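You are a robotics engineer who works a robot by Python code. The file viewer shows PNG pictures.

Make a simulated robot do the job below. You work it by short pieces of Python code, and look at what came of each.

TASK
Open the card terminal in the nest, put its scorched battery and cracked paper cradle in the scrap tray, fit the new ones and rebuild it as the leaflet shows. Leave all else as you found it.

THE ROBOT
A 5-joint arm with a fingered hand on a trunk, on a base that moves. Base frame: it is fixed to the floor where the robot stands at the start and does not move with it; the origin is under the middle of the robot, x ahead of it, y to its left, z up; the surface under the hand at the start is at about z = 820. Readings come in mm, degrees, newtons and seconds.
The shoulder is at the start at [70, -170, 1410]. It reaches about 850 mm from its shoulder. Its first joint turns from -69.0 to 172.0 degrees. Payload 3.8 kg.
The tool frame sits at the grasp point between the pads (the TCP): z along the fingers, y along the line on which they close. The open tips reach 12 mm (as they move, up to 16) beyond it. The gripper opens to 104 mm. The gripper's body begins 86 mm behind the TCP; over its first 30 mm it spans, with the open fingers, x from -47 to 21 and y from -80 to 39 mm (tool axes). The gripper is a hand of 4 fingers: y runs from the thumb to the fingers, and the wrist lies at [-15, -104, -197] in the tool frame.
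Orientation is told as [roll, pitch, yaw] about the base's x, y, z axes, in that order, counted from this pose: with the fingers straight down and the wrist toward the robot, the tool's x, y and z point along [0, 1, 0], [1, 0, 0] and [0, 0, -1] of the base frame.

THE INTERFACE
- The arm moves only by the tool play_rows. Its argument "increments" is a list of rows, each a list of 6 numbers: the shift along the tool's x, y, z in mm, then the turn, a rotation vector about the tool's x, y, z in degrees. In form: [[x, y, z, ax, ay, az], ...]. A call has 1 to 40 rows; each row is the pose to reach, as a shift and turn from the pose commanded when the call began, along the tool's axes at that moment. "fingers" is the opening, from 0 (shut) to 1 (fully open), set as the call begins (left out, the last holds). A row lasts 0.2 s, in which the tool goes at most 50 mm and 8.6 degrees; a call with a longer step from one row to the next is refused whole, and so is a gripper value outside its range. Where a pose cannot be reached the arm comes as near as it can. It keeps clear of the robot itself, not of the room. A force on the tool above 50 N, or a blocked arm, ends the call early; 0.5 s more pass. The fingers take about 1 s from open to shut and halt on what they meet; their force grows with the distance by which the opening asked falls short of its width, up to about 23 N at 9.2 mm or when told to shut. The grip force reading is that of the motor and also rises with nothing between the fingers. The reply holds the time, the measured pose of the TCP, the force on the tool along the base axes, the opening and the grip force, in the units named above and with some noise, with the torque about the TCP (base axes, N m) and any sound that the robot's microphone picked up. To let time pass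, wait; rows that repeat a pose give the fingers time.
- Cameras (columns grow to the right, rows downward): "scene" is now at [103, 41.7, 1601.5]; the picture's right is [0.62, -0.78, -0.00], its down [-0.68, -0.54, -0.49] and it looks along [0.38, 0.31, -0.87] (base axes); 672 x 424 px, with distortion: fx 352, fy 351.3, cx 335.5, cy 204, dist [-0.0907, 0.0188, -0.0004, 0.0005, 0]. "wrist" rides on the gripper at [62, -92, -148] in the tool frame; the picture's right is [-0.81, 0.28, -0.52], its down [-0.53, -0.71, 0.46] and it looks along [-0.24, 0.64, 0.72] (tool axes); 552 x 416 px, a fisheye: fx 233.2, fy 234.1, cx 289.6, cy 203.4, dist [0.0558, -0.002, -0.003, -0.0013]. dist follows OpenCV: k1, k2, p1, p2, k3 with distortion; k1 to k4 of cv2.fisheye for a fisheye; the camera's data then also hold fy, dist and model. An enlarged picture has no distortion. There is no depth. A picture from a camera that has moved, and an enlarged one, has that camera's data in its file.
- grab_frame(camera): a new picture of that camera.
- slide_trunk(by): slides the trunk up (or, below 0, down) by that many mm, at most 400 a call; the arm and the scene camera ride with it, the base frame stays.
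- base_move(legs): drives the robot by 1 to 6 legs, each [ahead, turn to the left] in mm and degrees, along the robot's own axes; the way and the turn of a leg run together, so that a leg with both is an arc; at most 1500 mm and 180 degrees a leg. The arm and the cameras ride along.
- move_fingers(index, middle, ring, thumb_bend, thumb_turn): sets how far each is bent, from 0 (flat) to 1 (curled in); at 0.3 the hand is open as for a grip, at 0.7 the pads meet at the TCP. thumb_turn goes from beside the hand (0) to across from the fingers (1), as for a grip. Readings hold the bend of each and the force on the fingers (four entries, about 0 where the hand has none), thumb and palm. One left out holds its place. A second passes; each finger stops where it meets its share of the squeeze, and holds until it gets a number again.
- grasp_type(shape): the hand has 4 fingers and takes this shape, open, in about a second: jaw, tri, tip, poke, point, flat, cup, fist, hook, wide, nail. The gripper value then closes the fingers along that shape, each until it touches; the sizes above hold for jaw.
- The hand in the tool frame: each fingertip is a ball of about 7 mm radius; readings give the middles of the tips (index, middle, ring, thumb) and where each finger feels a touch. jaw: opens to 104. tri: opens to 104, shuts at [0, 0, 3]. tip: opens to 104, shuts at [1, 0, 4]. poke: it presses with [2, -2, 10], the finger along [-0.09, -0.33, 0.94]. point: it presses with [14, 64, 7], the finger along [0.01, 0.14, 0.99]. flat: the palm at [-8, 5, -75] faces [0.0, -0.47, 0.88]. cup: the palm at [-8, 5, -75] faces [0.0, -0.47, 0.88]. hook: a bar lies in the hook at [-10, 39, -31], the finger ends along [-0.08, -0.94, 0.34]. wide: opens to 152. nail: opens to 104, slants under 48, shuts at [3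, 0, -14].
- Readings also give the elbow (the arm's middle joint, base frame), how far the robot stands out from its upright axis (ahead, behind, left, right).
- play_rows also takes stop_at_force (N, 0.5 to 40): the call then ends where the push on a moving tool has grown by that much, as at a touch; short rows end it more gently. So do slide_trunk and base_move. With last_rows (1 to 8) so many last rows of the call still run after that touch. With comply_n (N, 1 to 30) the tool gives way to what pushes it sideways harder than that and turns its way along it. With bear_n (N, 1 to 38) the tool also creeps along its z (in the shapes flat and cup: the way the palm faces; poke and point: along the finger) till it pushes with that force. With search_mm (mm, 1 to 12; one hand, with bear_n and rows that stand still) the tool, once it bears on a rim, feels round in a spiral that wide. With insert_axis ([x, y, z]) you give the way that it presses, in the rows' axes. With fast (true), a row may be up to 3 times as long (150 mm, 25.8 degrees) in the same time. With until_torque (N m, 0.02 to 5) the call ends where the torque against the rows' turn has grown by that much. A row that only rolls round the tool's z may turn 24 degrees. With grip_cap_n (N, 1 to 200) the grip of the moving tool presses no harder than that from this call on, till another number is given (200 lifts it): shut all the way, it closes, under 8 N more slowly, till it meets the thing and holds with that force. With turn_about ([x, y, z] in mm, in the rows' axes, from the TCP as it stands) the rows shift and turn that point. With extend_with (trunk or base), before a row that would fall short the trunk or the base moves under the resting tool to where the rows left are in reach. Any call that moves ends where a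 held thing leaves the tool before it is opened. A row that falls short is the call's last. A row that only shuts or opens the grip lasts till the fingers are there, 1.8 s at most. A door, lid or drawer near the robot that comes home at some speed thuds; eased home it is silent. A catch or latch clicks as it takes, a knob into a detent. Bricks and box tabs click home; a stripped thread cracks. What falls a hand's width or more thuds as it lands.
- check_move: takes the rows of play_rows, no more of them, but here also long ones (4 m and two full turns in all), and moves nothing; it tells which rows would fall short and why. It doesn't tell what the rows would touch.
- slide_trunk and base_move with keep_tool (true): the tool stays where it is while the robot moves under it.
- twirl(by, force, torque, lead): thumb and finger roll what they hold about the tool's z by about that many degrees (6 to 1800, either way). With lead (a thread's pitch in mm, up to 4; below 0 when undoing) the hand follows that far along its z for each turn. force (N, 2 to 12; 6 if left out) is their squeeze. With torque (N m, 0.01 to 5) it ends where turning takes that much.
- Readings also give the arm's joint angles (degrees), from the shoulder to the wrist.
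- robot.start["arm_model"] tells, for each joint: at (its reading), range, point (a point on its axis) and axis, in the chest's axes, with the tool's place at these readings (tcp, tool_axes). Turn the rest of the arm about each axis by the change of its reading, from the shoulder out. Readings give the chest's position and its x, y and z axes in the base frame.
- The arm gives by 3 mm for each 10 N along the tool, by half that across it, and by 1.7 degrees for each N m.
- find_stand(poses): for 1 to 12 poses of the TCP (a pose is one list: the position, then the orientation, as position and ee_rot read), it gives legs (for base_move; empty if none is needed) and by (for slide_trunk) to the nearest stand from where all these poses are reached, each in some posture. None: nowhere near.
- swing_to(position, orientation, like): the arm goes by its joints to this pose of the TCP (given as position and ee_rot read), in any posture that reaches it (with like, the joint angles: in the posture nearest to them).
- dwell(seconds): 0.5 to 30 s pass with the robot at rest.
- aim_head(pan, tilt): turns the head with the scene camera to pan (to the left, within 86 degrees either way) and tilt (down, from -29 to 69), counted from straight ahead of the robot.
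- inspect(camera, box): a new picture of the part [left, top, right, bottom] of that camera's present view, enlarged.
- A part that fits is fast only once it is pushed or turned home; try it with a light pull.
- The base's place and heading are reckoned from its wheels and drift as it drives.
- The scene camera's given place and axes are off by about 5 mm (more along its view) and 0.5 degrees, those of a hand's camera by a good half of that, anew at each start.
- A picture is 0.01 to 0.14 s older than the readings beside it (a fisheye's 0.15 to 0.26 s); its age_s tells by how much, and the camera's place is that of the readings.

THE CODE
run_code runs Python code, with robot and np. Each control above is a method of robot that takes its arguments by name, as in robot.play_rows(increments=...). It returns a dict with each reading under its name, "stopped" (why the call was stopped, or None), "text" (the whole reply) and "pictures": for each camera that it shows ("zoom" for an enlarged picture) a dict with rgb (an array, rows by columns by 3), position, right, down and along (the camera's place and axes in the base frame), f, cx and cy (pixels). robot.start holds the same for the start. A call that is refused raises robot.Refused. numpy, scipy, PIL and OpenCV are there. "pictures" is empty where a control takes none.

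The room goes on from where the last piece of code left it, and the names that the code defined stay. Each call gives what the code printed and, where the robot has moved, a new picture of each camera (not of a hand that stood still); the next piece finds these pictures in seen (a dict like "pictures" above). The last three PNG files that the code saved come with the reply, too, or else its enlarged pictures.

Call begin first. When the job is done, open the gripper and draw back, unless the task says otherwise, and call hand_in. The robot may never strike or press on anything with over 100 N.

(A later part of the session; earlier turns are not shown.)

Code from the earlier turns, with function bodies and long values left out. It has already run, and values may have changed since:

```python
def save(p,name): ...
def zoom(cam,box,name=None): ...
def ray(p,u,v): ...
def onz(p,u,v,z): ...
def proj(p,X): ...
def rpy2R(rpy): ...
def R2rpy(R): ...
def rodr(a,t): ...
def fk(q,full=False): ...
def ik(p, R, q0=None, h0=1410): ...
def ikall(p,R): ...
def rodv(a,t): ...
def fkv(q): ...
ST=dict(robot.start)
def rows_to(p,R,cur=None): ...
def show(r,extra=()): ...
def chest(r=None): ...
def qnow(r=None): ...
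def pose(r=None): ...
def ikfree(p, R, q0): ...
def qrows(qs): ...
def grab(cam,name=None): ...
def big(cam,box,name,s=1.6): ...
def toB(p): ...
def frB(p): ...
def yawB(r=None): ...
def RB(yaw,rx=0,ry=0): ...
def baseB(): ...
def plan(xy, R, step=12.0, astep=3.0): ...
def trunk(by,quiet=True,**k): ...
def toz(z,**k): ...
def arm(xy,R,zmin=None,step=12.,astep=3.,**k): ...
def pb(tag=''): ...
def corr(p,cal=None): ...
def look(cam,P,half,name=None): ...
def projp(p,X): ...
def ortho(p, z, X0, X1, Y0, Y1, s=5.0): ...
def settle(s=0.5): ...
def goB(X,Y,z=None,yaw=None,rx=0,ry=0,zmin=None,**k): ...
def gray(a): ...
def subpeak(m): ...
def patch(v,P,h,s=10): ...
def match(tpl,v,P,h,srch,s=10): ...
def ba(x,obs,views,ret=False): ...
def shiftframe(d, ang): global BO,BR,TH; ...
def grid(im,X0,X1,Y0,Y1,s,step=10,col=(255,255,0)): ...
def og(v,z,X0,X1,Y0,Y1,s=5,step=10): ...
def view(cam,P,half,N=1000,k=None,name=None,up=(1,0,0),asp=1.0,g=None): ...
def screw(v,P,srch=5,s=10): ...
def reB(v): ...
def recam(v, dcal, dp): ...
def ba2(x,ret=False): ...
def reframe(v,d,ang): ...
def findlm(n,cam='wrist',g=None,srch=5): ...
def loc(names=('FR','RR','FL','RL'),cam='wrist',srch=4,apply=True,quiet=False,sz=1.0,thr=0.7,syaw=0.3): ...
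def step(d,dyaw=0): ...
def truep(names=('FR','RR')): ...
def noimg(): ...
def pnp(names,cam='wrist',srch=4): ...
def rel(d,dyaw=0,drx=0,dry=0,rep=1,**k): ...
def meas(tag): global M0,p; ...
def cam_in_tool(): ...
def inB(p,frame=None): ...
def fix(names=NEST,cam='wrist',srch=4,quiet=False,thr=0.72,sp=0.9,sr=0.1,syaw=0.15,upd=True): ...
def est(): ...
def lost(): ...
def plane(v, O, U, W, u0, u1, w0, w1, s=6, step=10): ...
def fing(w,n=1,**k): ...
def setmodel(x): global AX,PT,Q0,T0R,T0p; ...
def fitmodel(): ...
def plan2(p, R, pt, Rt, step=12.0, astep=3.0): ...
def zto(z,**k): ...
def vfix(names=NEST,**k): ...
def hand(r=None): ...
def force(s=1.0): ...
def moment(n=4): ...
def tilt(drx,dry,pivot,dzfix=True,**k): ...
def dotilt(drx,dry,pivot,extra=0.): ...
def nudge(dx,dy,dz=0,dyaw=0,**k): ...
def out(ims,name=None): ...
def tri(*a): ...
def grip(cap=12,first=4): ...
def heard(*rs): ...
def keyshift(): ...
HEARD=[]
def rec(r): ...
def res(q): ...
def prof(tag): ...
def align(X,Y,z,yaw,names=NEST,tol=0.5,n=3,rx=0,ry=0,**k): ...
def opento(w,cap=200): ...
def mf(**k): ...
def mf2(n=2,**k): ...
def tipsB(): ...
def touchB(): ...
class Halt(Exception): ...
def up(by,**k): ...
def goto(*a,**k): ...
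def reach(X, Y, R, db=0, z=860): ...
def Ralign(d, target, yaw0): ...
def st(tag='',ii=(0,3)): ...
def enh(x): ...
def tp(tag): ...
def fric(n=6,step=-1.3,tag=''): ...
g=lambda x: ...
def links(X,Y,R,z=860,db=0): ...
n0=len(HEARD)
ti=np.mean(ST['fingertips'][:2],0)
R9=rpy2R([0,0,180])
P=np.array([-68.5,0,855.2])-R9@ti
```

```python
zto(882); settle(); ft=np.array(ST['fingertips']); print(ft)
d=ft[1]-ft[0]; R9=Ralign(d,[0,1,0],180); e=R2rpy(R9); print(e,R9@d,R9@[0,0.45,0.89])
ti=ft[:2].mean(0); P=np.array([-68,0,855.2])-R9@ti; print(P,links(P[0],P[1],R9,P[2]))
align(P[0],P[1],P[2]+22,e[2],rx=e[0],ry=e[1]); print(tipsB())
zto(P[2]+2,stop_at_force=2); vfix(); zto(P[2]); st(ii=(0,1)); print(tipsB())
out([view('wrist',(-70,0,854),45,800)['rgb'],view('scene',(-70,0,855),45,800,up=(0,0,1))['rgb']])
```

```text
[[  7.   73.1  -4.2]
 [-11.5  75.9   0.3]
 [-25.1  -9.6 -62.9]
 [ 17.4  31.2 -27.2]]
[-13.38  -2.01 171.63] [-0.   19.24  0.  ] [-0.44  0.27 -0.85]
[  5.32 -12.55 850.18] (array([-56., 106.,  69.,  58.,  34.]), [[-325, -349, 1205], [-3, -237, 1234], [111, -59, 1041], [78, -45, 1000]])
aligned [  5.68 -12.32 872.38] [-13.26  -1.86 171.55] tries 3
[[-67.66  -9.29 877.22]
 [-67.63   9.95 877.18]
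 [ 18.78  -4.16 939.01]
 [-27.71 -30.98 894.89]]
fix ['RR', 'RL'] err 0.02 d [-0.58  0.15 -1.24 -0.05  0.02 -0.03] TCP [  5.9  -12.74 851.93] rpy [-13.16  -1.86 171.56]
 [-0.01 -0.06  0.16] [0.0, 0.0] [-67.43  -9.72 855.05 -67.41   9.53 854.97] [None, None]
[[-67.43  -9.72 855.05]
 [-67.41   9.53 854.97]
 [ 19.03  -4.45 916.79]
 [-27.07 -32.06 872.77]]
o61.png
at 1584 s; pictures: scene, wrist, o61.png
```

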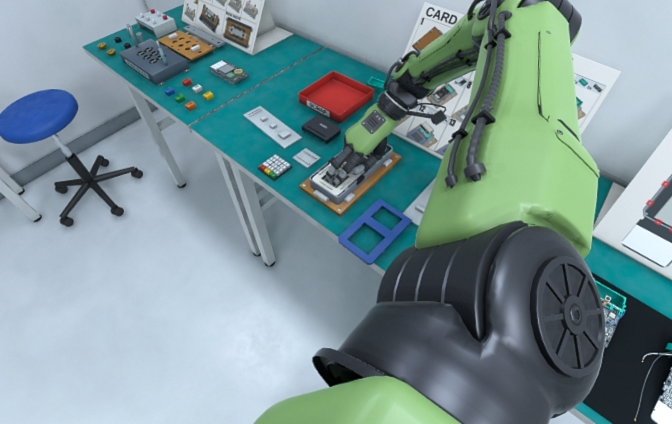

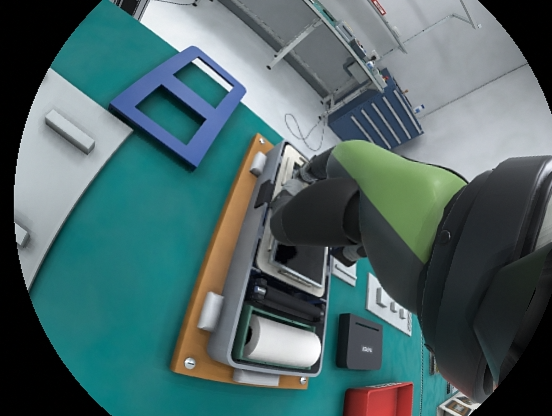

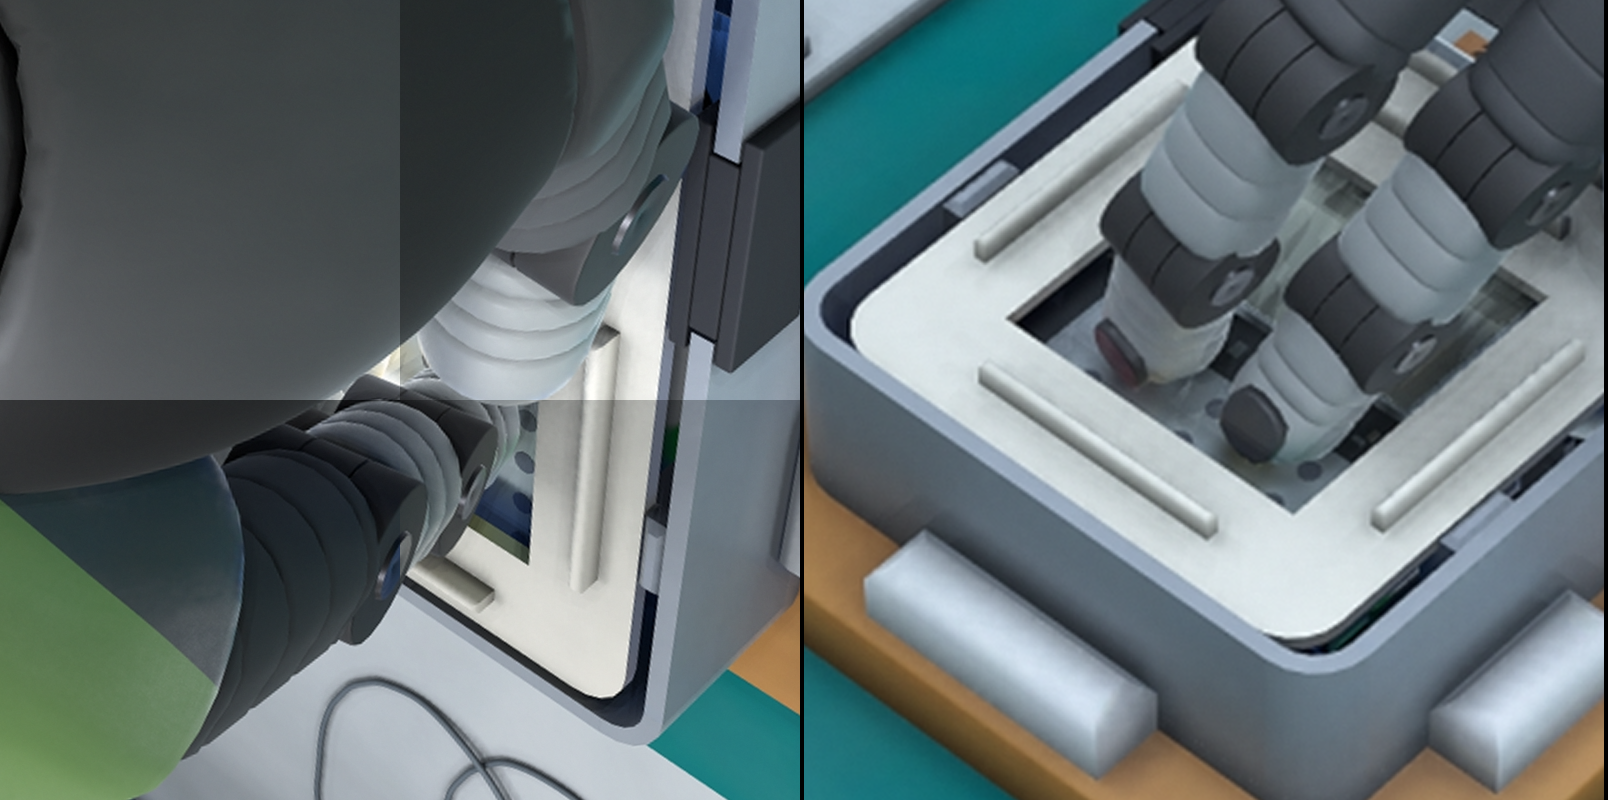

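```python
n0=len(HEARD); z0=P[2]
nudge(-3,0); zto(z0); st(ii=(0,1))
for i in range(12):
    nudge(-0.6,0); zto(z0); f=st('x%.1f'%est()[0][0],ii=(0,1))
    if f[0]>5 or len(HEARD)>n0: break
for i in range(5):
    if len(HEARD)>n0: break
    up(0.6); f=st('up%d'%i,ii=(0,1))
    if f[0]<1: break
vfix(); print(ST['fingertips'])
out([view('wrist',(-70,0,854),45,800)['rgb'],view('scene',(-70,0,855),45,800,up=(0,0,1))['rgb']])
```

```text
[-0.15 -0.12 -0.25] [0.0, 0.0] [-70.43  -9.72 855.05 -70.41   9.53 854.97] [None, None]
x2.3 [ 0.26 -0.13  0.16] [0.0, 0.1] [-71.03  -9.72 855.05 -71.01   9.53 854.97] [None, None]
x1.7 [ 0.24  0.28 -0.08] [0.0, 0.0] [-71.63  -9.72 855.05 -71.61   9.53 854.97] [None, None]
x1.1 [ 2.26 -0.04  1.74] [0.4, 2.0] [-70.89 -10.67 853.8  -71.15   9.06 852.29] [None, array([-75.7,   7.6, 848.2])]
x0.5 [ 3.43 -0.59  1.38] [1.7, 2.3] [-72.64 -10.41 854.78 -71.45   9.36 853.91] [array([-78.6, -12.6, 852.3]), array([-76.3,   8.3, 846.5])]
x-0.1 [ 5.16 -0.34  0.86] [2.4, 2.9] [-74.46 -11.03 854.23 -72.66   9.4  853.71] [array([-81.8, -13.5, 852.7]), array([-81.9,   4.8, 855.9])]
up0 [ 1.12 -0.85  0.64] [0.0, 2.3] [-71.59 -10.24 855.33 -72.53  10.1  855.19] [None, array([-80.1,   7.3, 856.6])]
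up1 [ 2.81 -0.43  0.24] [0.1, 2.9] [-72.13  -9.79 856.13 -72.68  10.58 858.27] [None, array([-80.8,   9.3, 856.4])]
up2 [ 3.94  0.18 -0.89] [3.4, 0.0] [-74.28 -11.15 856.   -73.14  15.42 859.81] [array([-80.5, -13.1, 855.6]), None]
up3 [ 3.77 -0.95 -0.47] [3.4, 0.7] [-72.59  -9.36 856.71 -73.5   10.16 857.83] [array([-81.2, -13.1, 855.3]), array([-80.2,   7.1, 857.4])]
up4 [ 2.91 -1.4  -1.4 ] [3.4, 0.0] [-74.12  -9.55 857.78 -73.86   9.22 857.8 ] [array([-80.9, -13.2, 855.2]), None]
fix ['FR', 'RR', 'RL'] err 0.03 d [-0.25  0.72 -0.31  0.   -0.01  0.01] TCP [  0.87 -12.43 851.71] rpy [-13.17  -1.97 171.52]
[[8.2, 73.3, -4.0], [-11.1, 76.3, 0.4], [-25.1, -9.6, -62.9], [17.4, 29.9, -27.9]]
o62.png
at 1603 s; pictures: scene, wrist, o62.png
```

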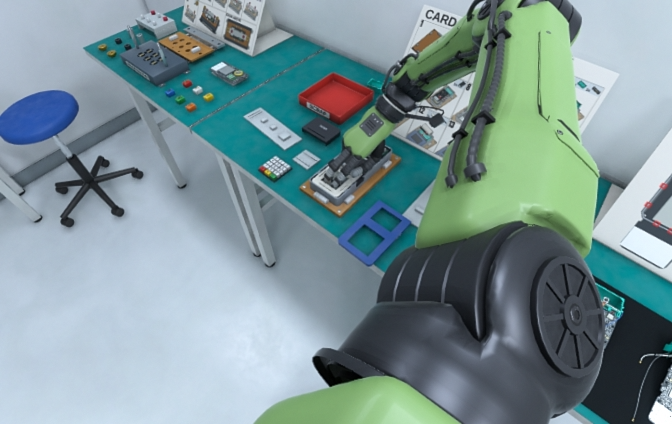

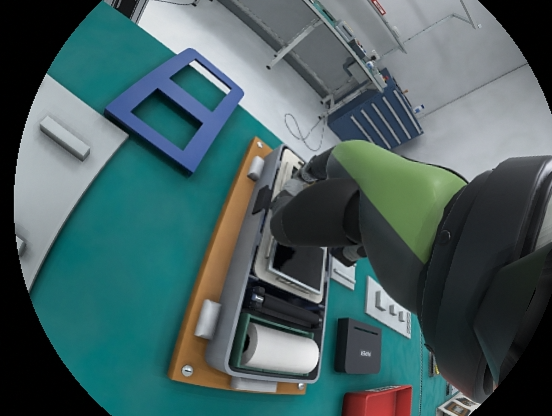

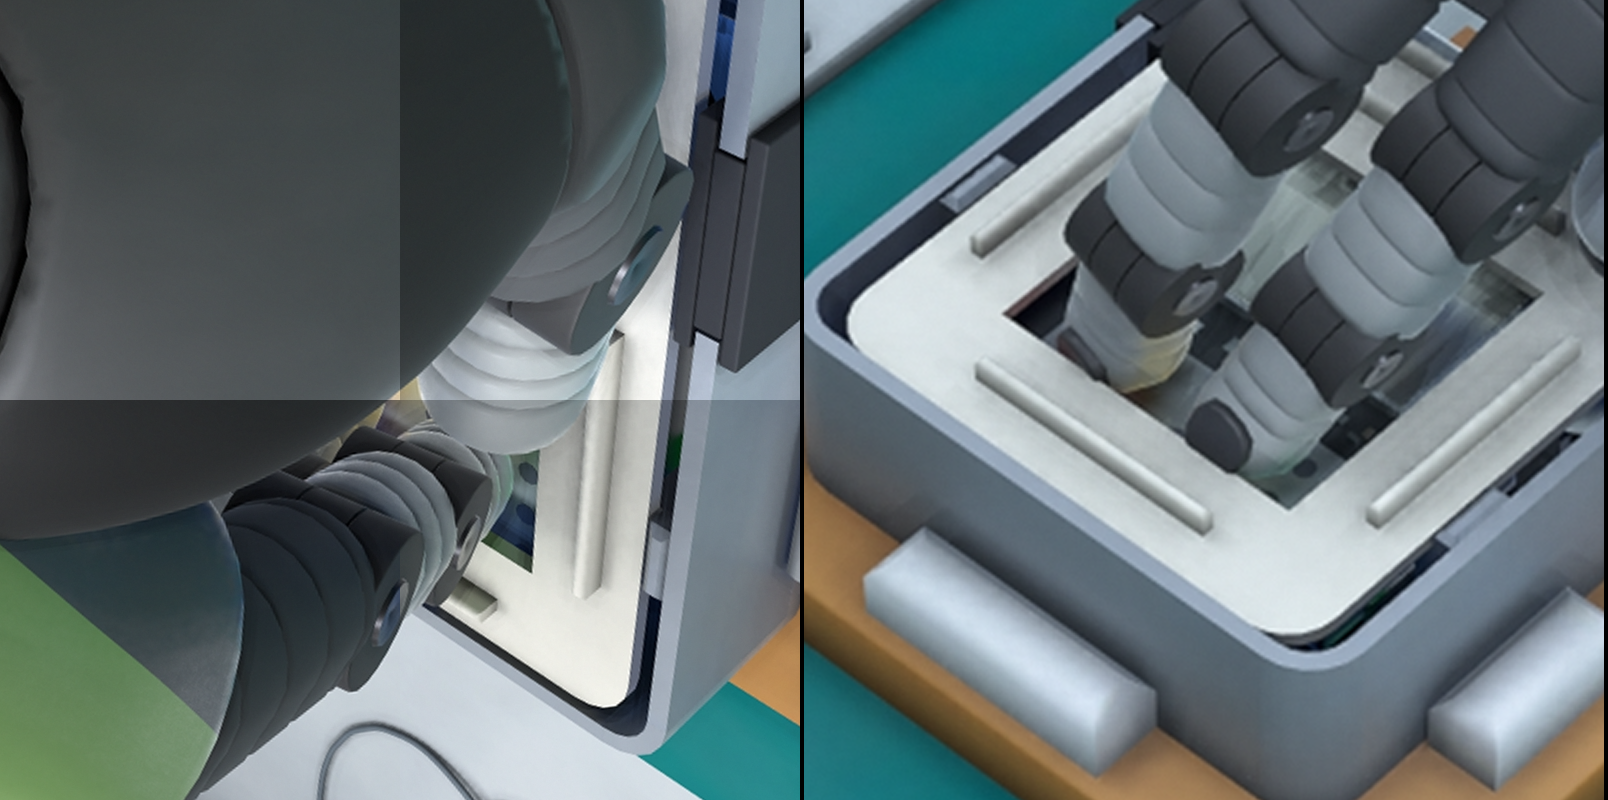

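```python
nudge(5,0); lost(); zto(905); goto(-30,-20,None,135,zmin=900); rec(robot.grasp_type(shape='tip')); opento(30); mf(index=0.33,thumb_bend=0.25); settle(); tp('')
def popframe():
    R9=rpy2R([8,0,90]); ti=np.array([6,57,3.3]); P=np.array([-72.5,0,854.5])-R9@ti
    goto(P[0],P[1],None,90,rx=8,zmin=880); align(P[0],P[1],878,90,rx=8)
    zto(858.5,stop_at_force=3); vfix(); zto(854.5); st('down',ii=(0,)); n0=len(HEARD)
    for i in range(14):
        z0=est()[0][2]; nudge(-2.0 if i<3 else -1.0,0); up(min(0,z0-est()[0][2])*0.6); f=st('x%.1f z%.1f'%tuple(est()[0][[0,2]]),ii=(0,))
        if f[0]>6.6 or len(HEARD)>n0: break
    for i in range(5):
        if len(HEARD)>n0: break
        up(0.8); f=st('up%d'%i,ii=(0,))
    return len(HEARD)>n0
ok=popframe()
if ok:
    vfix(); nudge(4,0); st(ii=(0,)); nudge(4,0); st(ii=(0,)); nudge(3,0); st(ii=(0,)); lost(); zto(900)
print(ok,HEARD[-2:]); noimg()
```

```text
w 103.2 bend [0.33, 0.93, 0.95, 0.34, 0.97] I [5.9, 55.1, 3.5] T [-6.7, -62.6, 0.3]
aligned [-67.27 -57.37 877.62] [ 7.84 -0.13 90.04] tries 3
fix ['FR', 'RR', 'FL'] err 0.01 d [-0.36 -0.46 -0.48 -0.03  0.04  0.01] TCP [-67.12 -57.   858.42] rpy [ 7.8  -0.1  90.07]
down [ 0.02 -0.25  1.56] [1.7] [-74.31  -2.11 851.94] [array([-74.7,  -1.2, 846. ])]
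x-69.1 z854.6 [ 0.47 -0.31  0.11] [1.3] [-74.99  -0.21 852.92] [array([-79.8,  -0.2, 849.6])]
x-71.1 z854.8 [ 0.32 -0.33  0.21] [0.2] [-74.53   1.99 854.15] [None]
x-73.1 z855.0 [-0.11 -0.    0.48] [0.6] [-73.     1.9  853.52] [array([-73.3,   1.7, 847.3])]
x-74.1 z855.0 [ 0.12 -0.08  0.01] [0.2] [-73.64   1.3  853.26] [None]
x-75.1 z855.1 [0.16 0.1  0.43] [0.2] [-73.27   1.1  853.05] [None]
x-76.1 z855.2 [-0.25  0.28 -0.04] [0.0] [-73.48  -0.   854.45] [None]
x-77.1 z855.3 [0.2  0.2  0.01] [0.2] [-74.48  -0.   854.54] [array([-81.5,   0.3, 854.9])]
x-78.1 z855.4 [ 0.54  0.07 -0.02] [0.3] [-75.48  -0.   854.63] [array([-82. ,   0.2, 855.3])]
x-79.1 z855.5 [ 0.66 -0.17 -0.19] [0.8] [-76.48  -0.   854.73] [array([-81.9,   0.6, 855. ])]
x-80.1 z855.6 [ 1.26 -0.1   0.2 ] [1.3] [-77.48  -0.   854.83] [array([-81.9,  -0.2, 855.5])]
x-81.1 z855.7 [ 1.75 -0.08  0.02] [1.9] [-77.36  -0.5  853.56] [array([-83. ,  -0.6, 854.6])]
x-82.1 z855.8 [2.02 0.09 0.03] [2.2] [-78.36  -0.5  853.66] [array([-83.6,  -0.6, 853.9])]
x-83.1 z855.9 [ 3.77 -0.16  0.27] [3.7] [-78.07  -1.1  854.29] [array([-84.7,   0.2, 854.8])]
x-84.1 z856.0 [ 5.18 -0.94  1.21] [5.4] [-79.07  -1.1  854.39] [array([-84.4,  -0.1, 854.8])]
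up0 [ 4.59 -0.48 -0.27] [4.4] [-79.07  -1.1  855.19] [array([-84.8,  -0.5, 855.6])]
up1 [ 4.2  -0.31 -0.14] [4.4] [-79.07  -1.1  855.99] [array([-84.9,  -0.3, 857.4])]
up2 [ 4.76 -0.06 -1.45] [5.0] [-79.07  -1.1  856.79] [array([-83.8,  -0.3, 856.4])]
up3 [ 4.13  0.24 -0.86] [4.1] [-79.94   0.7  857.21] [array([-84.7,   1.3, 856.8])]
up4 [ 4.12 -0.48  0.69] [3.8] [-79.94   0.7  858.01] [array([-84.3,   0.8, 855.8])]
False [(1417.7, 'heard: pop'), (1466.7, 'heard: snap')]
at 1660 s; pictures: scene, wrist, a.png
```

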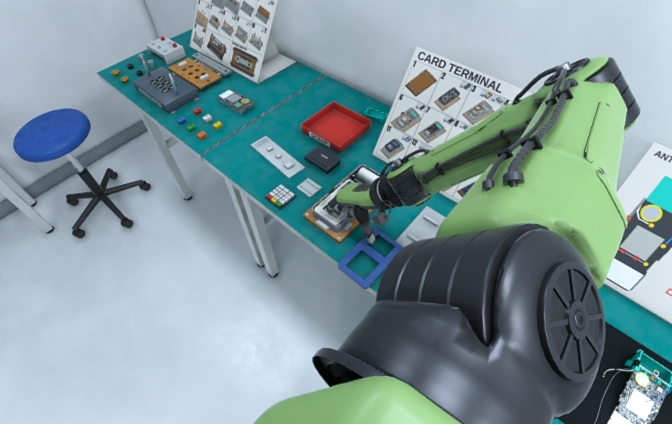

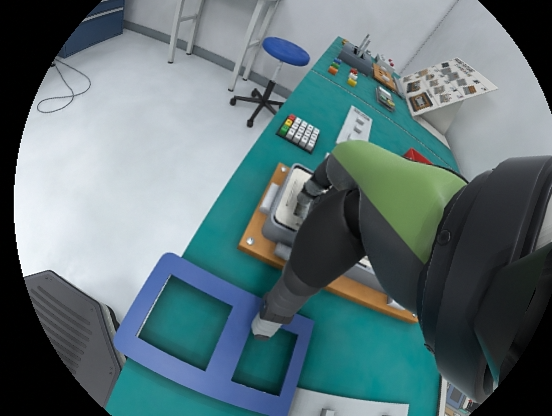

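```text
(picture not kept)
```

```python
print(ST['fingertips'][0]); nudge(8,0); nudge(8,0); lost(); zto(880); mf(index=0.45); mf(index=0.33,thumb_bend=0.25); settle(); tp('')
def popframe():
    R9=rpy2R([8,0,90]); ti=np.array([6,57,3.3]); P=np.array([-71.0,0,854.5])-R9@ti
    goto(P[0],P[1],None,90,rx=8,zmin=880); align(P[0],P[1],878,90,rx=8)
    zto(858.5,stop_at_force=3); vfix(); zto(855.5); n0=len(HEARD)
    for i in range(6):
        up(-0.7); f=st('z%.1f'%est()[0][2],ii=(0,)); print('      ',ST['fingertips'][0])
        if f[2]>3.2: break
    for i in range(18):
        z0=est()[0][2]; nudge(-1.0,0); up(min(0,z0-est()[0][2])*0.8); f=st('x%.1f z%.1f'%tuple(est()[0][[0,2]]),ii=(0,)); print('      ',ST['fingertips'][0])
        if f[0]>6.8 or len(HEARD)>n0: break
    for i in range(5):
        if len(HEARD)>n0: break
        up(0.8); f=st('up%d'%i,ii=(0,))
    return len(HEARD)>n0
ok=popframe()
if ok:
    vfix(); nudge(4,0); st(ii=(0,)); nudge(4,0); st(ii=(0,)); nudge(3,0); st(ii=(0,)); lost(); zto(900)
print(ok,HEARD[-2:]); noimg()
```

```text
[-4.5, 57.7, 1.5]
 w 103.7 bend [0.33, 0.93, 0.95, 0.28, 1.0] I [5.4, 54.6, 4.1] T [-5.9, -62.9, -0.3]
aligned [-64.29 -57.38 878.49] [ 7.86 -0.09 90.05] tries 2
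fix ['FR', 'FL'] err 0.01 d [-0.29 -0.1   0.09  0.    0.01 -0.02] TCP [-63.78 -57.81 857.35] rpy [ 7.84 -0.07 90.07]
z854.8 [-0.08  1.13  2.31] [3.3] [-71.2   -5.52 850.52] [array([-70.3,  -6.3, 845.8])]
       [6.7, 52.3, 5.3]
z854.1 [-0.02  0.19  1.17] [3.0] [-70.1   -2.52 851.29] [array([-70.1,  -4.2, 845.7])]
       [5.8, 55.3, 3.7]
z853.4 [ 0.25 -0.02  1.57] [2.0] [-69.71   1.48 851.25] [array([-69.8,   1.3, 846.4])]
       [5.5, 59.3, 3.0]
z852.7 [ 0.06 -0.26  3.54] [3.7] [-69.71   1.48 850.55] [array([-70. ,   1.4, 845. ])]
       [5.5, 59.3, 3.0]
x-64.8 z852.7 [ 0.53 -0.39  3.09] [3.3] [-70.93  -0.62 850.41] [array([-70.7,   0.5, 845. ])]
       [5.7, 57.2, 3.2]
x-65.8 z852.8 [ 0.3  -0.02  3.58] [3.3] [-71.24   0.38 850.35] [array([-72. ,   0.1, 845.2])]
       [5.0, 58.2, 3.2]
x-66.8 z852.8 [ 0.71 -0.2   3.13] [3.0] [-72.24   0.38 850.38] [array([-73.2,  -0.3, 845.3])]
       [5.0, 58.2, 3.2]
x-67.8 z852.8 [0.64 0.29 3.02] [3.3] [-73.24   0.38 850.42] [array([-73.9,  -0.8, 846.5])]
       [5.0, 58.2, 3.2]
x-68.8 z852.9 [1.25 0.16 2.85] [3.8] [-74.24   0.38 850.46] [array([-75.9,  -0.2, 846.9])]
       [5.0, 58.2, 3.2]
x-69.8 z852.9 [1.51 0.33 3.24] [4.2] [-75.24   0.38 850.49] [array([-76.6,   0.5, 847.5])]
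       [5.0, 58.2, 3.2]
x-70.8 z853.0 [ 2.59 -0.49  2.29] [4.6] [-75.01  -0.72 850.66] [array([-76.9,   0.2, 849.8])]
       [3.8, 57.1, 2.9]
x-71.8 z853.0 [ 2.82 -0.83  2.6 ] [5.6] [-76.01  -0.72 850.7 ] [array([-78.5,   0.5, 848.7])]
       [3.8, 57.1, 2.9]
x-72.8 z853.0 [ 3.5  -0.07  3.05] [6.4] [-77.01  -0.72 850.74] [array([-79.3,   0.2, 851.2])]
       [3.8, 57.1, 2.9]
x-73.8 z853.1 [ 4.2  -0.63  3.  ] [7.0] [-77.3    0.18 850.79] [array([-81. ,  -0.4, 850.5])]
       [3.1, 58.0, 2.8]
x-74.8 z853.1 [ 5.17 -0.84  3.93] [9.2] [-77.19  -0.32 851.59] [array([-80.5,  -0.4, 849.9])]
       [2.1, 57.5, 1.9]
x-75.8 z853.2 [ 6.33 -0.67  3.32] [9.3] [-77.78   0.59 851.68] [array([-81.7,   0.6, 850.5])]
       [1.7, 58.4, 1.8]
x-76.8 z853.2 [ 7.29 -0.5   2.84] [10.1] [-78.59   0.19 850.89] [array([-81.8,   0.7, 850.9])]
       [1.4, 58.0, 2.6]
up0 [ 7.1  -0.58  3.55] [10.1] [-78.59   0.19 851.69] [array([-81.2,  -0.1, 850.7])]
up1 [6.72 0.23 0.69] [7.9] [-78.59   0.19 852.49] [array([-82.2,  -0.6, 853.3])]
up2 [ 6.33  0.74 -0.53] [6.7] [-78.14   1.09 852.22] [array([-82.5,  -0.8, 853.4])]
   >> 1703.8 heard: pop
t 1703.8 pos [461.3, 124.3, 857.2] rot [7.7, 0.1, 97.9] F [5.5, 1.1, -0.2] w 106.0 h 1311.4 q [-52.8, 86.0, 104.4, -10.5, 93.5] stop None
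   !! heard: pop
up3 [ 5.83  0.18 -0.25] [6.0] [-79.56  -0.51 853.61] [array([-83. ,  -0.6, 855.3])]
fix ['FR', 'FL'] err 0.00 d [ 0.62 -0.44 -0.33 -0.03 -0.02 -0.05] TCP [-75.01 -56.73 856.54] rpy [ 7.6   0.01 89.33]
 [ 3.63  0.03 -0.55] [3.7] [-73.89   1.41 853.28] [array([-79. ,   0.7, 853.9])]
 [ 1.28  0.34 -0.36] [1.5] [-70.07   1.51 854.21] [array([-77.4,   0.7, 855.5])]
 [ 0.32 -0.22  0.13] [0.2] [-69.58  -0.76 853.02] [None]
True [(1466.7, 'heard: snap'), (1703.8, 'heard: pop')]
at 1712 s; pictures: scene, wrist, a.png
```

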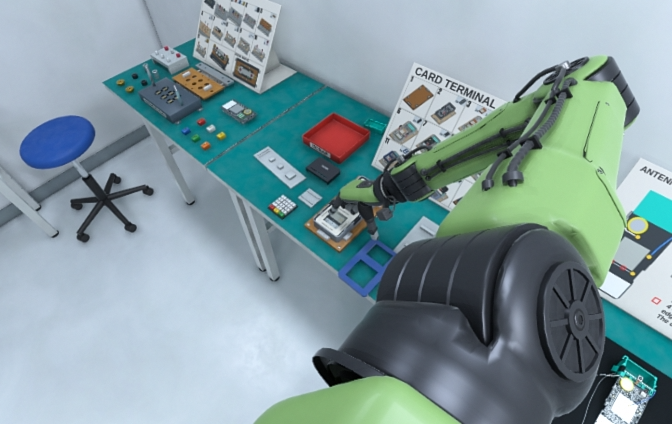

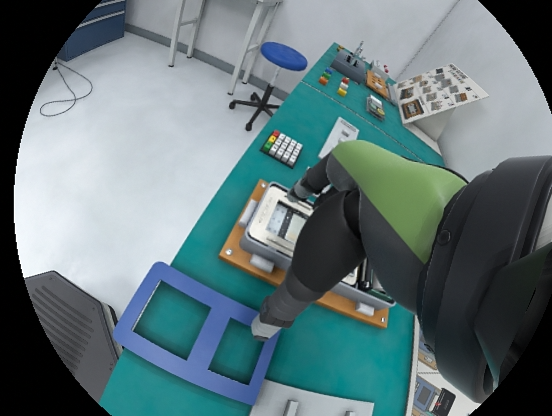

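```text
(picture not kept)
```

```python
zto(915); rec(robot.grasp_type(shape='point')); settle(); mf(index=0.2); mf(index=0.2); settle(); print(ST['fingertips'])
ti=np.array([7.5,72.3,-3.7]); R9=rpy2R([0,0,180]); P=np.array([-68.5,-1.5,855.0])-R9@ti; print(P)
goto(P[0],P[1],915,180,zmin=905); vfix(srch=6,sp=2,syaw=0.5); zto(872); align(P[0],P[1],870,180)
zto(P[2]+2,stop_at_force=2); vfix(); zto(P[2]); st(ii=(0,)); n0=len(HEARD)
for i in range(14):
    nudge(-1.5 if i<2 else -0.5,0); zto(P[2]); f=st('x%.1f'%est()[0][0],ii=(0,))
    if f[0]>1.5 or len(HEARD)>n0: break
for i in range(9):
    if len(HEARD)>n0: break
    up(0.7); f=st('up%d'%i,ii=(0,))
    if f[0]<0.7: break
vfix(); tp('')
out([view('wrist',(-70,0,854),45,800)['rgb'],view('scene',(-70,0,855),45,800,up=(0,0,1))['rgb']])
```

```text
[[6.7, 68.6, -2.0], [-10.0, -6.7, -57.4], [-25.3, -9.8, -62.2], [16.8, 31.2, -27.1]]
[  3.8   6.  851.3]
fix ['FR', 'RR'] err 0.00 d [-1.03 -0.39  0.96 -0.    0.02 -0.05] TCP [  4.47   6.45 915.94] rpy [  0.04  -0.01 179.92]
aligned [  3.83   6.05 869.86] [ -0.01  -0.08 179.9 ] tries 1
fix ['FR', 'RR'] err 0.02 d [-1.17 -1.01 -1.51 -0.03 -0.01 -0.01] TCP [  3.96   5.6  853.23] rpy [  0.02   0.16 179.9 ]
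 [-0.23  0.29  0.37] [0.1] [-67.67  -2.37 854.9 ] [None]
x2.5 [ 0.18  0.25 -0.26] [0.1] [-69.47  -2.17 854.7 ] [None]
x1.0 [-0.   -0.03  0.16] [0.2] [-70.97  -2.17 854.7 ] [None]
x0.5 [ 0.35 -0.23  0.21] [0.0] [-72.17  -2.07 855.  ] [None]
x-0.0 [ 3.91 -0.04 -0.26] [3.4] [-73.67  -2.57 855.1 ] [array([-81.2,   2.3, 855. ])]
up0 [ 3.3  -0.28 -0.61] [3.1] [-73.67  -2.57 855.8 ] [array([-80.8,   1.2, 855.8])]
up1 [ 0.48 -0.38  0.36] [0.1] [-69.56  -1.48 854.01] [None]
fix ['FR', 'RR'] err 0.02 d [-1.04  0.75 -1.64  0.03 -0.02 -0.04] TCP [ -1.21   6.63 851.87] rpy [  0.03  -0.12 179.92]
 w 33.0 bend [0.2, 1.0, 1.0, 0.99, 0.88] I [7.4, 72.1, -2.9] T [16.8, 31.2, -27.1]
o63.png
at 1744 s; pictures: scene, wrist, o63.png
```

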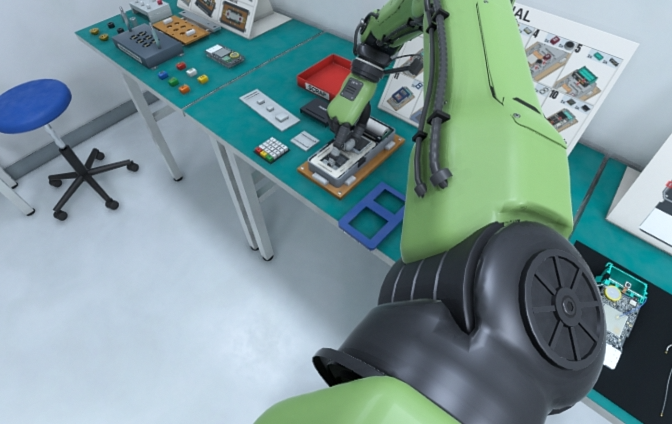

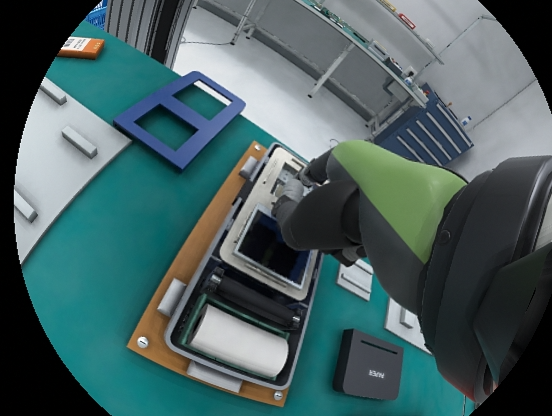

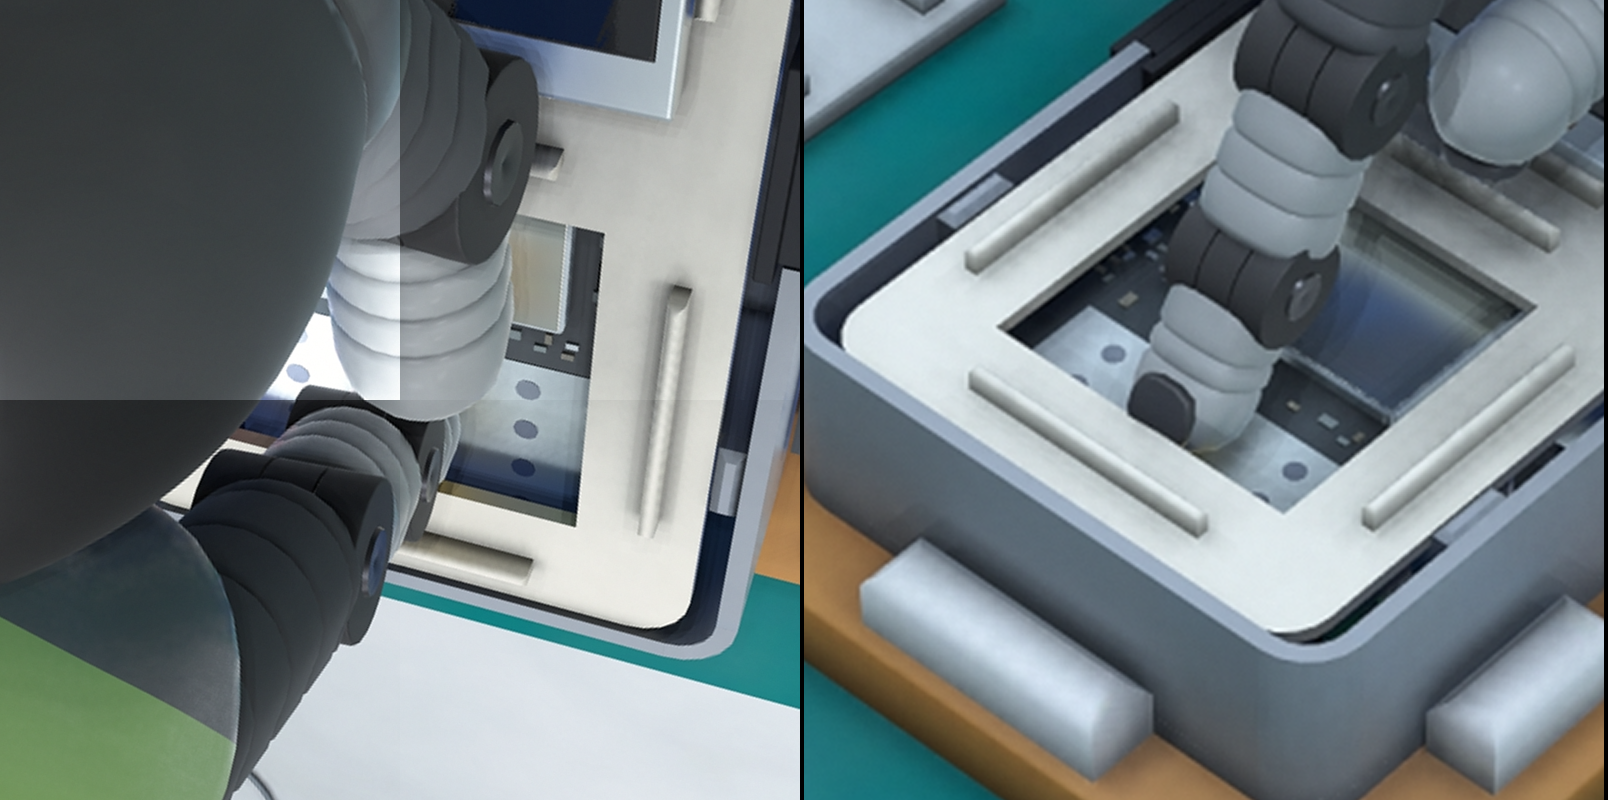

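```python
nudge(3,0); zto(853); 
for i in range(3): settle(); print(ST['fingertips'][0],ST['finger forces'][0])
mf(index=0.27); settle(); print(ST['fingertips'][0]); vfix()
p=est()[0]; nudge(-3.0-p[0],7.5-p[1]); zto(854.2); vfix(); st(ii=(0,)); n0=len(HEARD)
mf(index=0.16); st('ext',ii=(0,)); print(ST['fingertips'][0])
out([view('wrist',(-70,0,854),45,800)['rgb'],view('scene',(-70,0,855),45,800,up=(0,0,1))['rgb']])
```

```text
[8.3, 72.9, -3.4] 0.0
[8.3, 72.9, -3.4] 0.1
[8.3, 72.9, -3.4] 0.0
[6.9, 62.2, 1.9]
fix ['FR', 'RR'] err 0.01 d [ 0.54 -0.37  0.28 -0.01 -0.01  0.01] TCP [  1.7    6.03 854.02] rpy [ -0.04  -0.13 179.87]
fix ['FR', 'RR'] err 0.00 d [-0.45 -0.36  0.1  -0.01  0.02  0.04] TCP [ -2.5    7.31 853.78] rpy [  0.08  -0.31 179.92]
 [-0.02  0.18  0.16] [0.1] [-70.7   -3.09 856.06] [None]
ext [ 2.83  0.88 -0.74] [2.1] [-75.59  -0.48 858.39] [array([-82.6,   2.5, 856.8])]
[7.9, 73.1, -4.2]
o64.png
at 1755 s; pictures: scene, wrist, o64.png
```

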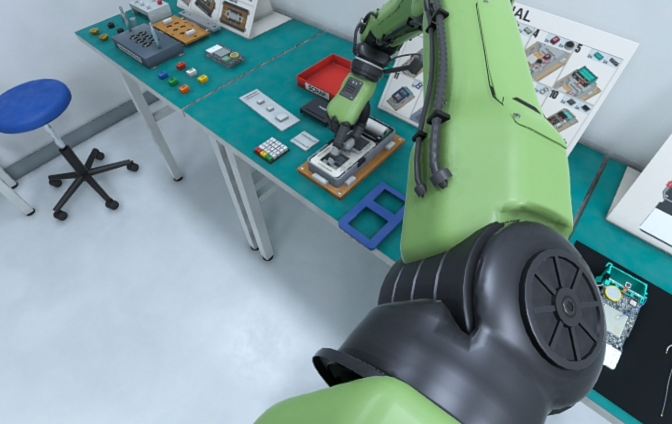

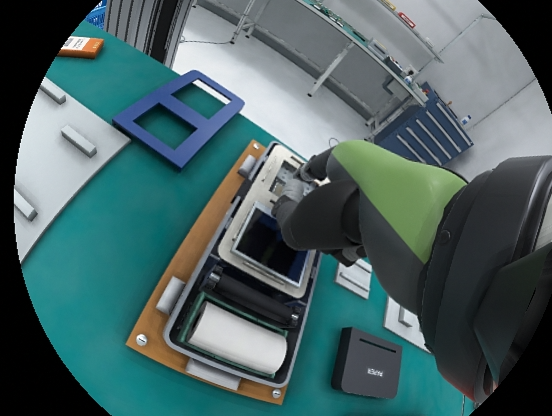

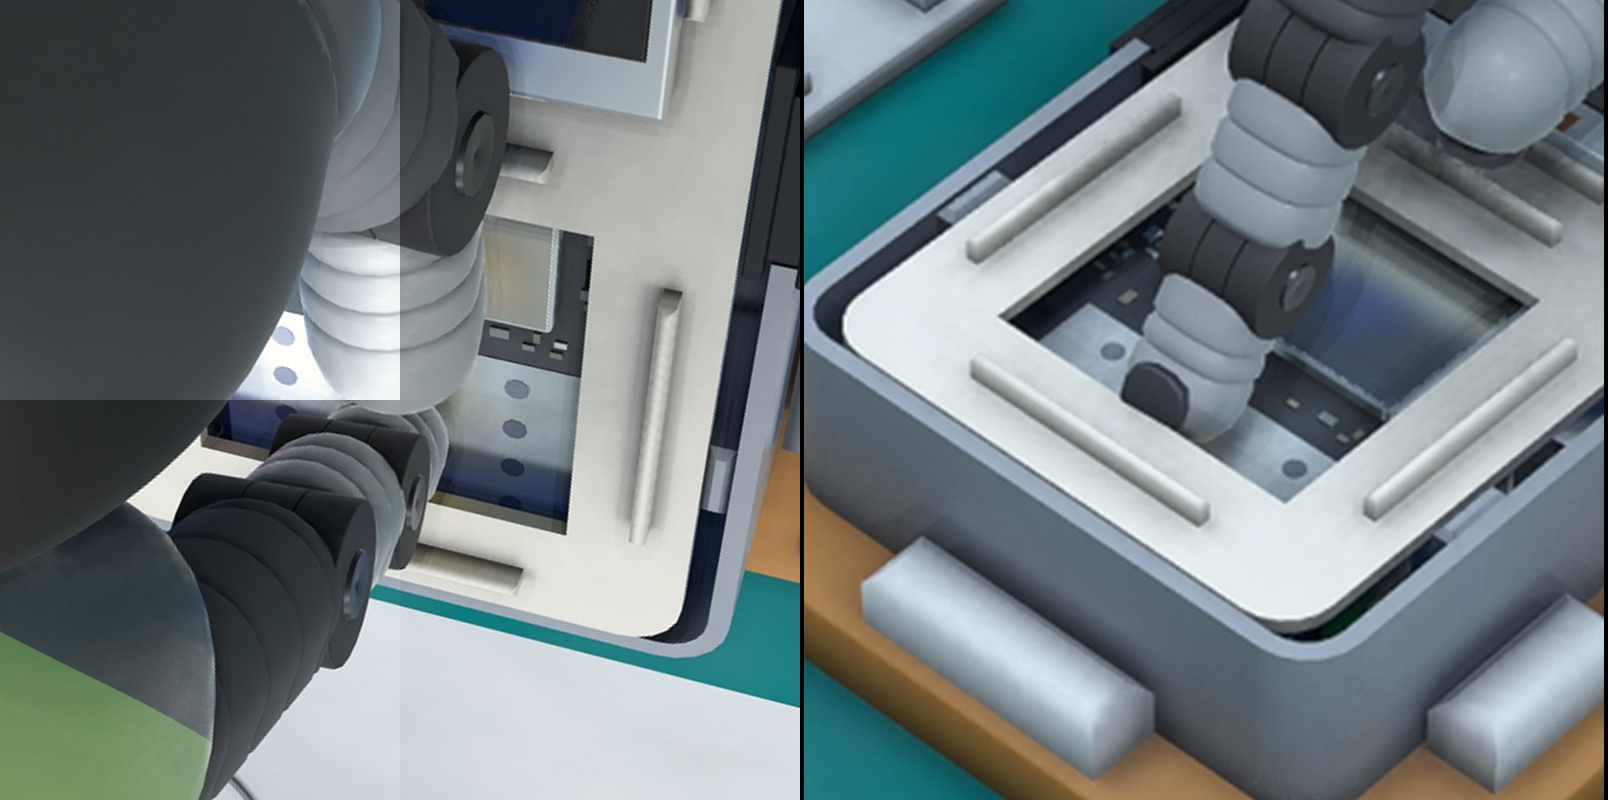

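```python
for i in range(5):
    up(0.7); f=st('up%d'%i,ii=(0,)); print(ST['fingertips'][0])
    if f[0]<0.9: break
vfix()
out([view('wrist',(-70,0,854),45,800)['rgb'],view('scene',(-70,0,855),45,800,up=(0,0,1))['rgb']])
```

```text
up0 [ 3.35  0.53 -0.46] [3.4] [-75.59  -0.48 859.09] [array([-82.6,   3.2, 856.8])]
[7.9, 73.1, -4.2]
up1 [ 0.44  0.05 -0.14] [0.1] [-78.67  -0.67 862.1 ] [None]
[8.1, 76.2, -6.5]
fix ['FR', 'RR'] err 0.01 d [-0.54 -1.02 -0.75 -0.03 -0.01 -0.01] TCP [ -2.05   7.41 854.26] rpy [  0.01  -0.12 179.92]
o65.png
at 1758 s; pictures: scene, wrist, o65.png
```

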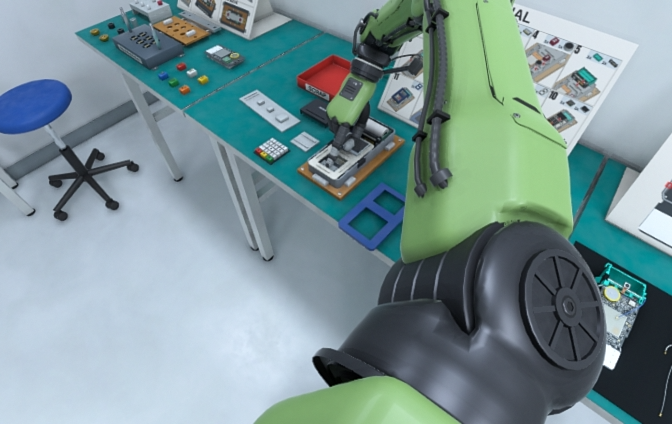

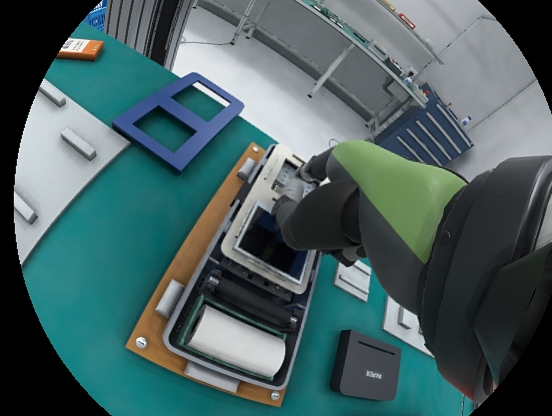

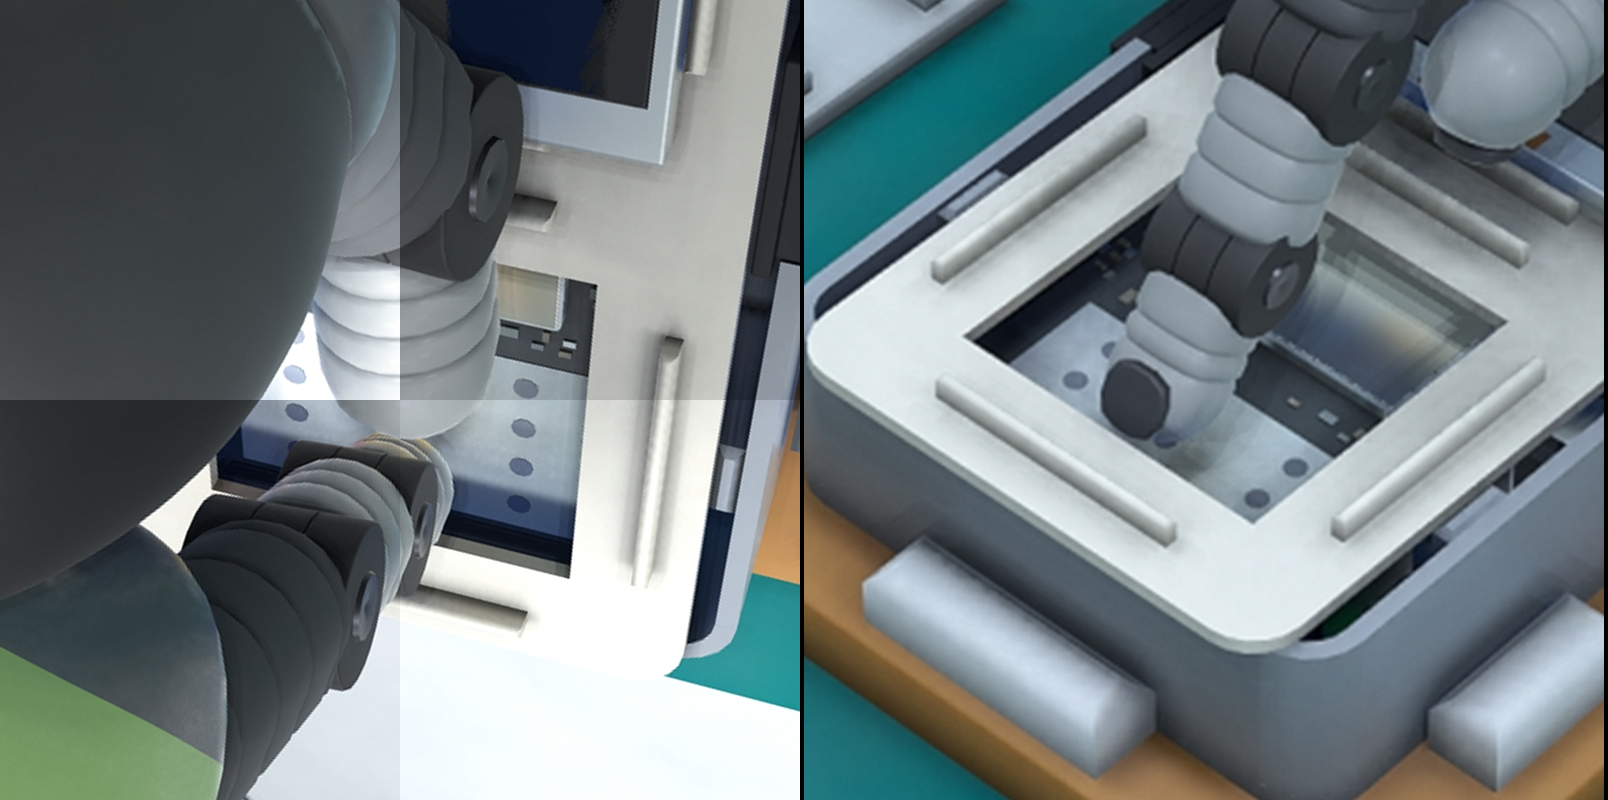

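```python
z0=854.2
for i in range(5):
    nudge(-2.0,0); zto(z0); f=st('x%.1f'%est()[0][0],ii=(0,))
    if f[0]>2: break
nudge(4,0); zto(915); 
goto(-60,0,None,120,zmin=905); rec(robot.grasp_type(shape='tip')); opento(90); goto(-104,0,None,90,zmin=900); vfix(srch=6,sp=2,syaw=0.5); align(-104,0,890,90)
v=view('wrist',(-85,0,858),65,1000)
out([og(v,860.2,-125,-50,-55,55,8,5),view('scene',(-50,0,855),80,800,up=(0,0,1))['rgb']])
```

```text
x-4.0 [ 0.15 -0.09 -0.23] [0.0] [-81.65  -0.67 860.86] [None]
x-6.0 [0.32 0.23 0.34] [0.0] [-81.75  -0.07 860.16] [None]
x-8.0 [-0.04 -0.22  0.15] [0.0] [-86.84  -0.27 862.76] [None]
x-10.0 [-0.51 -0.28 -0.09] [0.0] [-86.55  -1.97 860.06] [None]
x-12.0 [ 0.27 -0.05  0.18] [0.1] [-89.45  -1.37 859.96] [None]
fix ['FR', 'RR'] err 0.00 d [ 0.42  0.03 -0.81 -0.    0.02  0.04] TCP [-103.23   -4.03  914.63] rpy [-0.23  0.1  90.2 ]
aligned [-103.82   -0.45  889.71] [ 0.02 -0.05 89.94] tries 2
o66.png
at 1789 s; pictures: scene, wrist, o66.png
```

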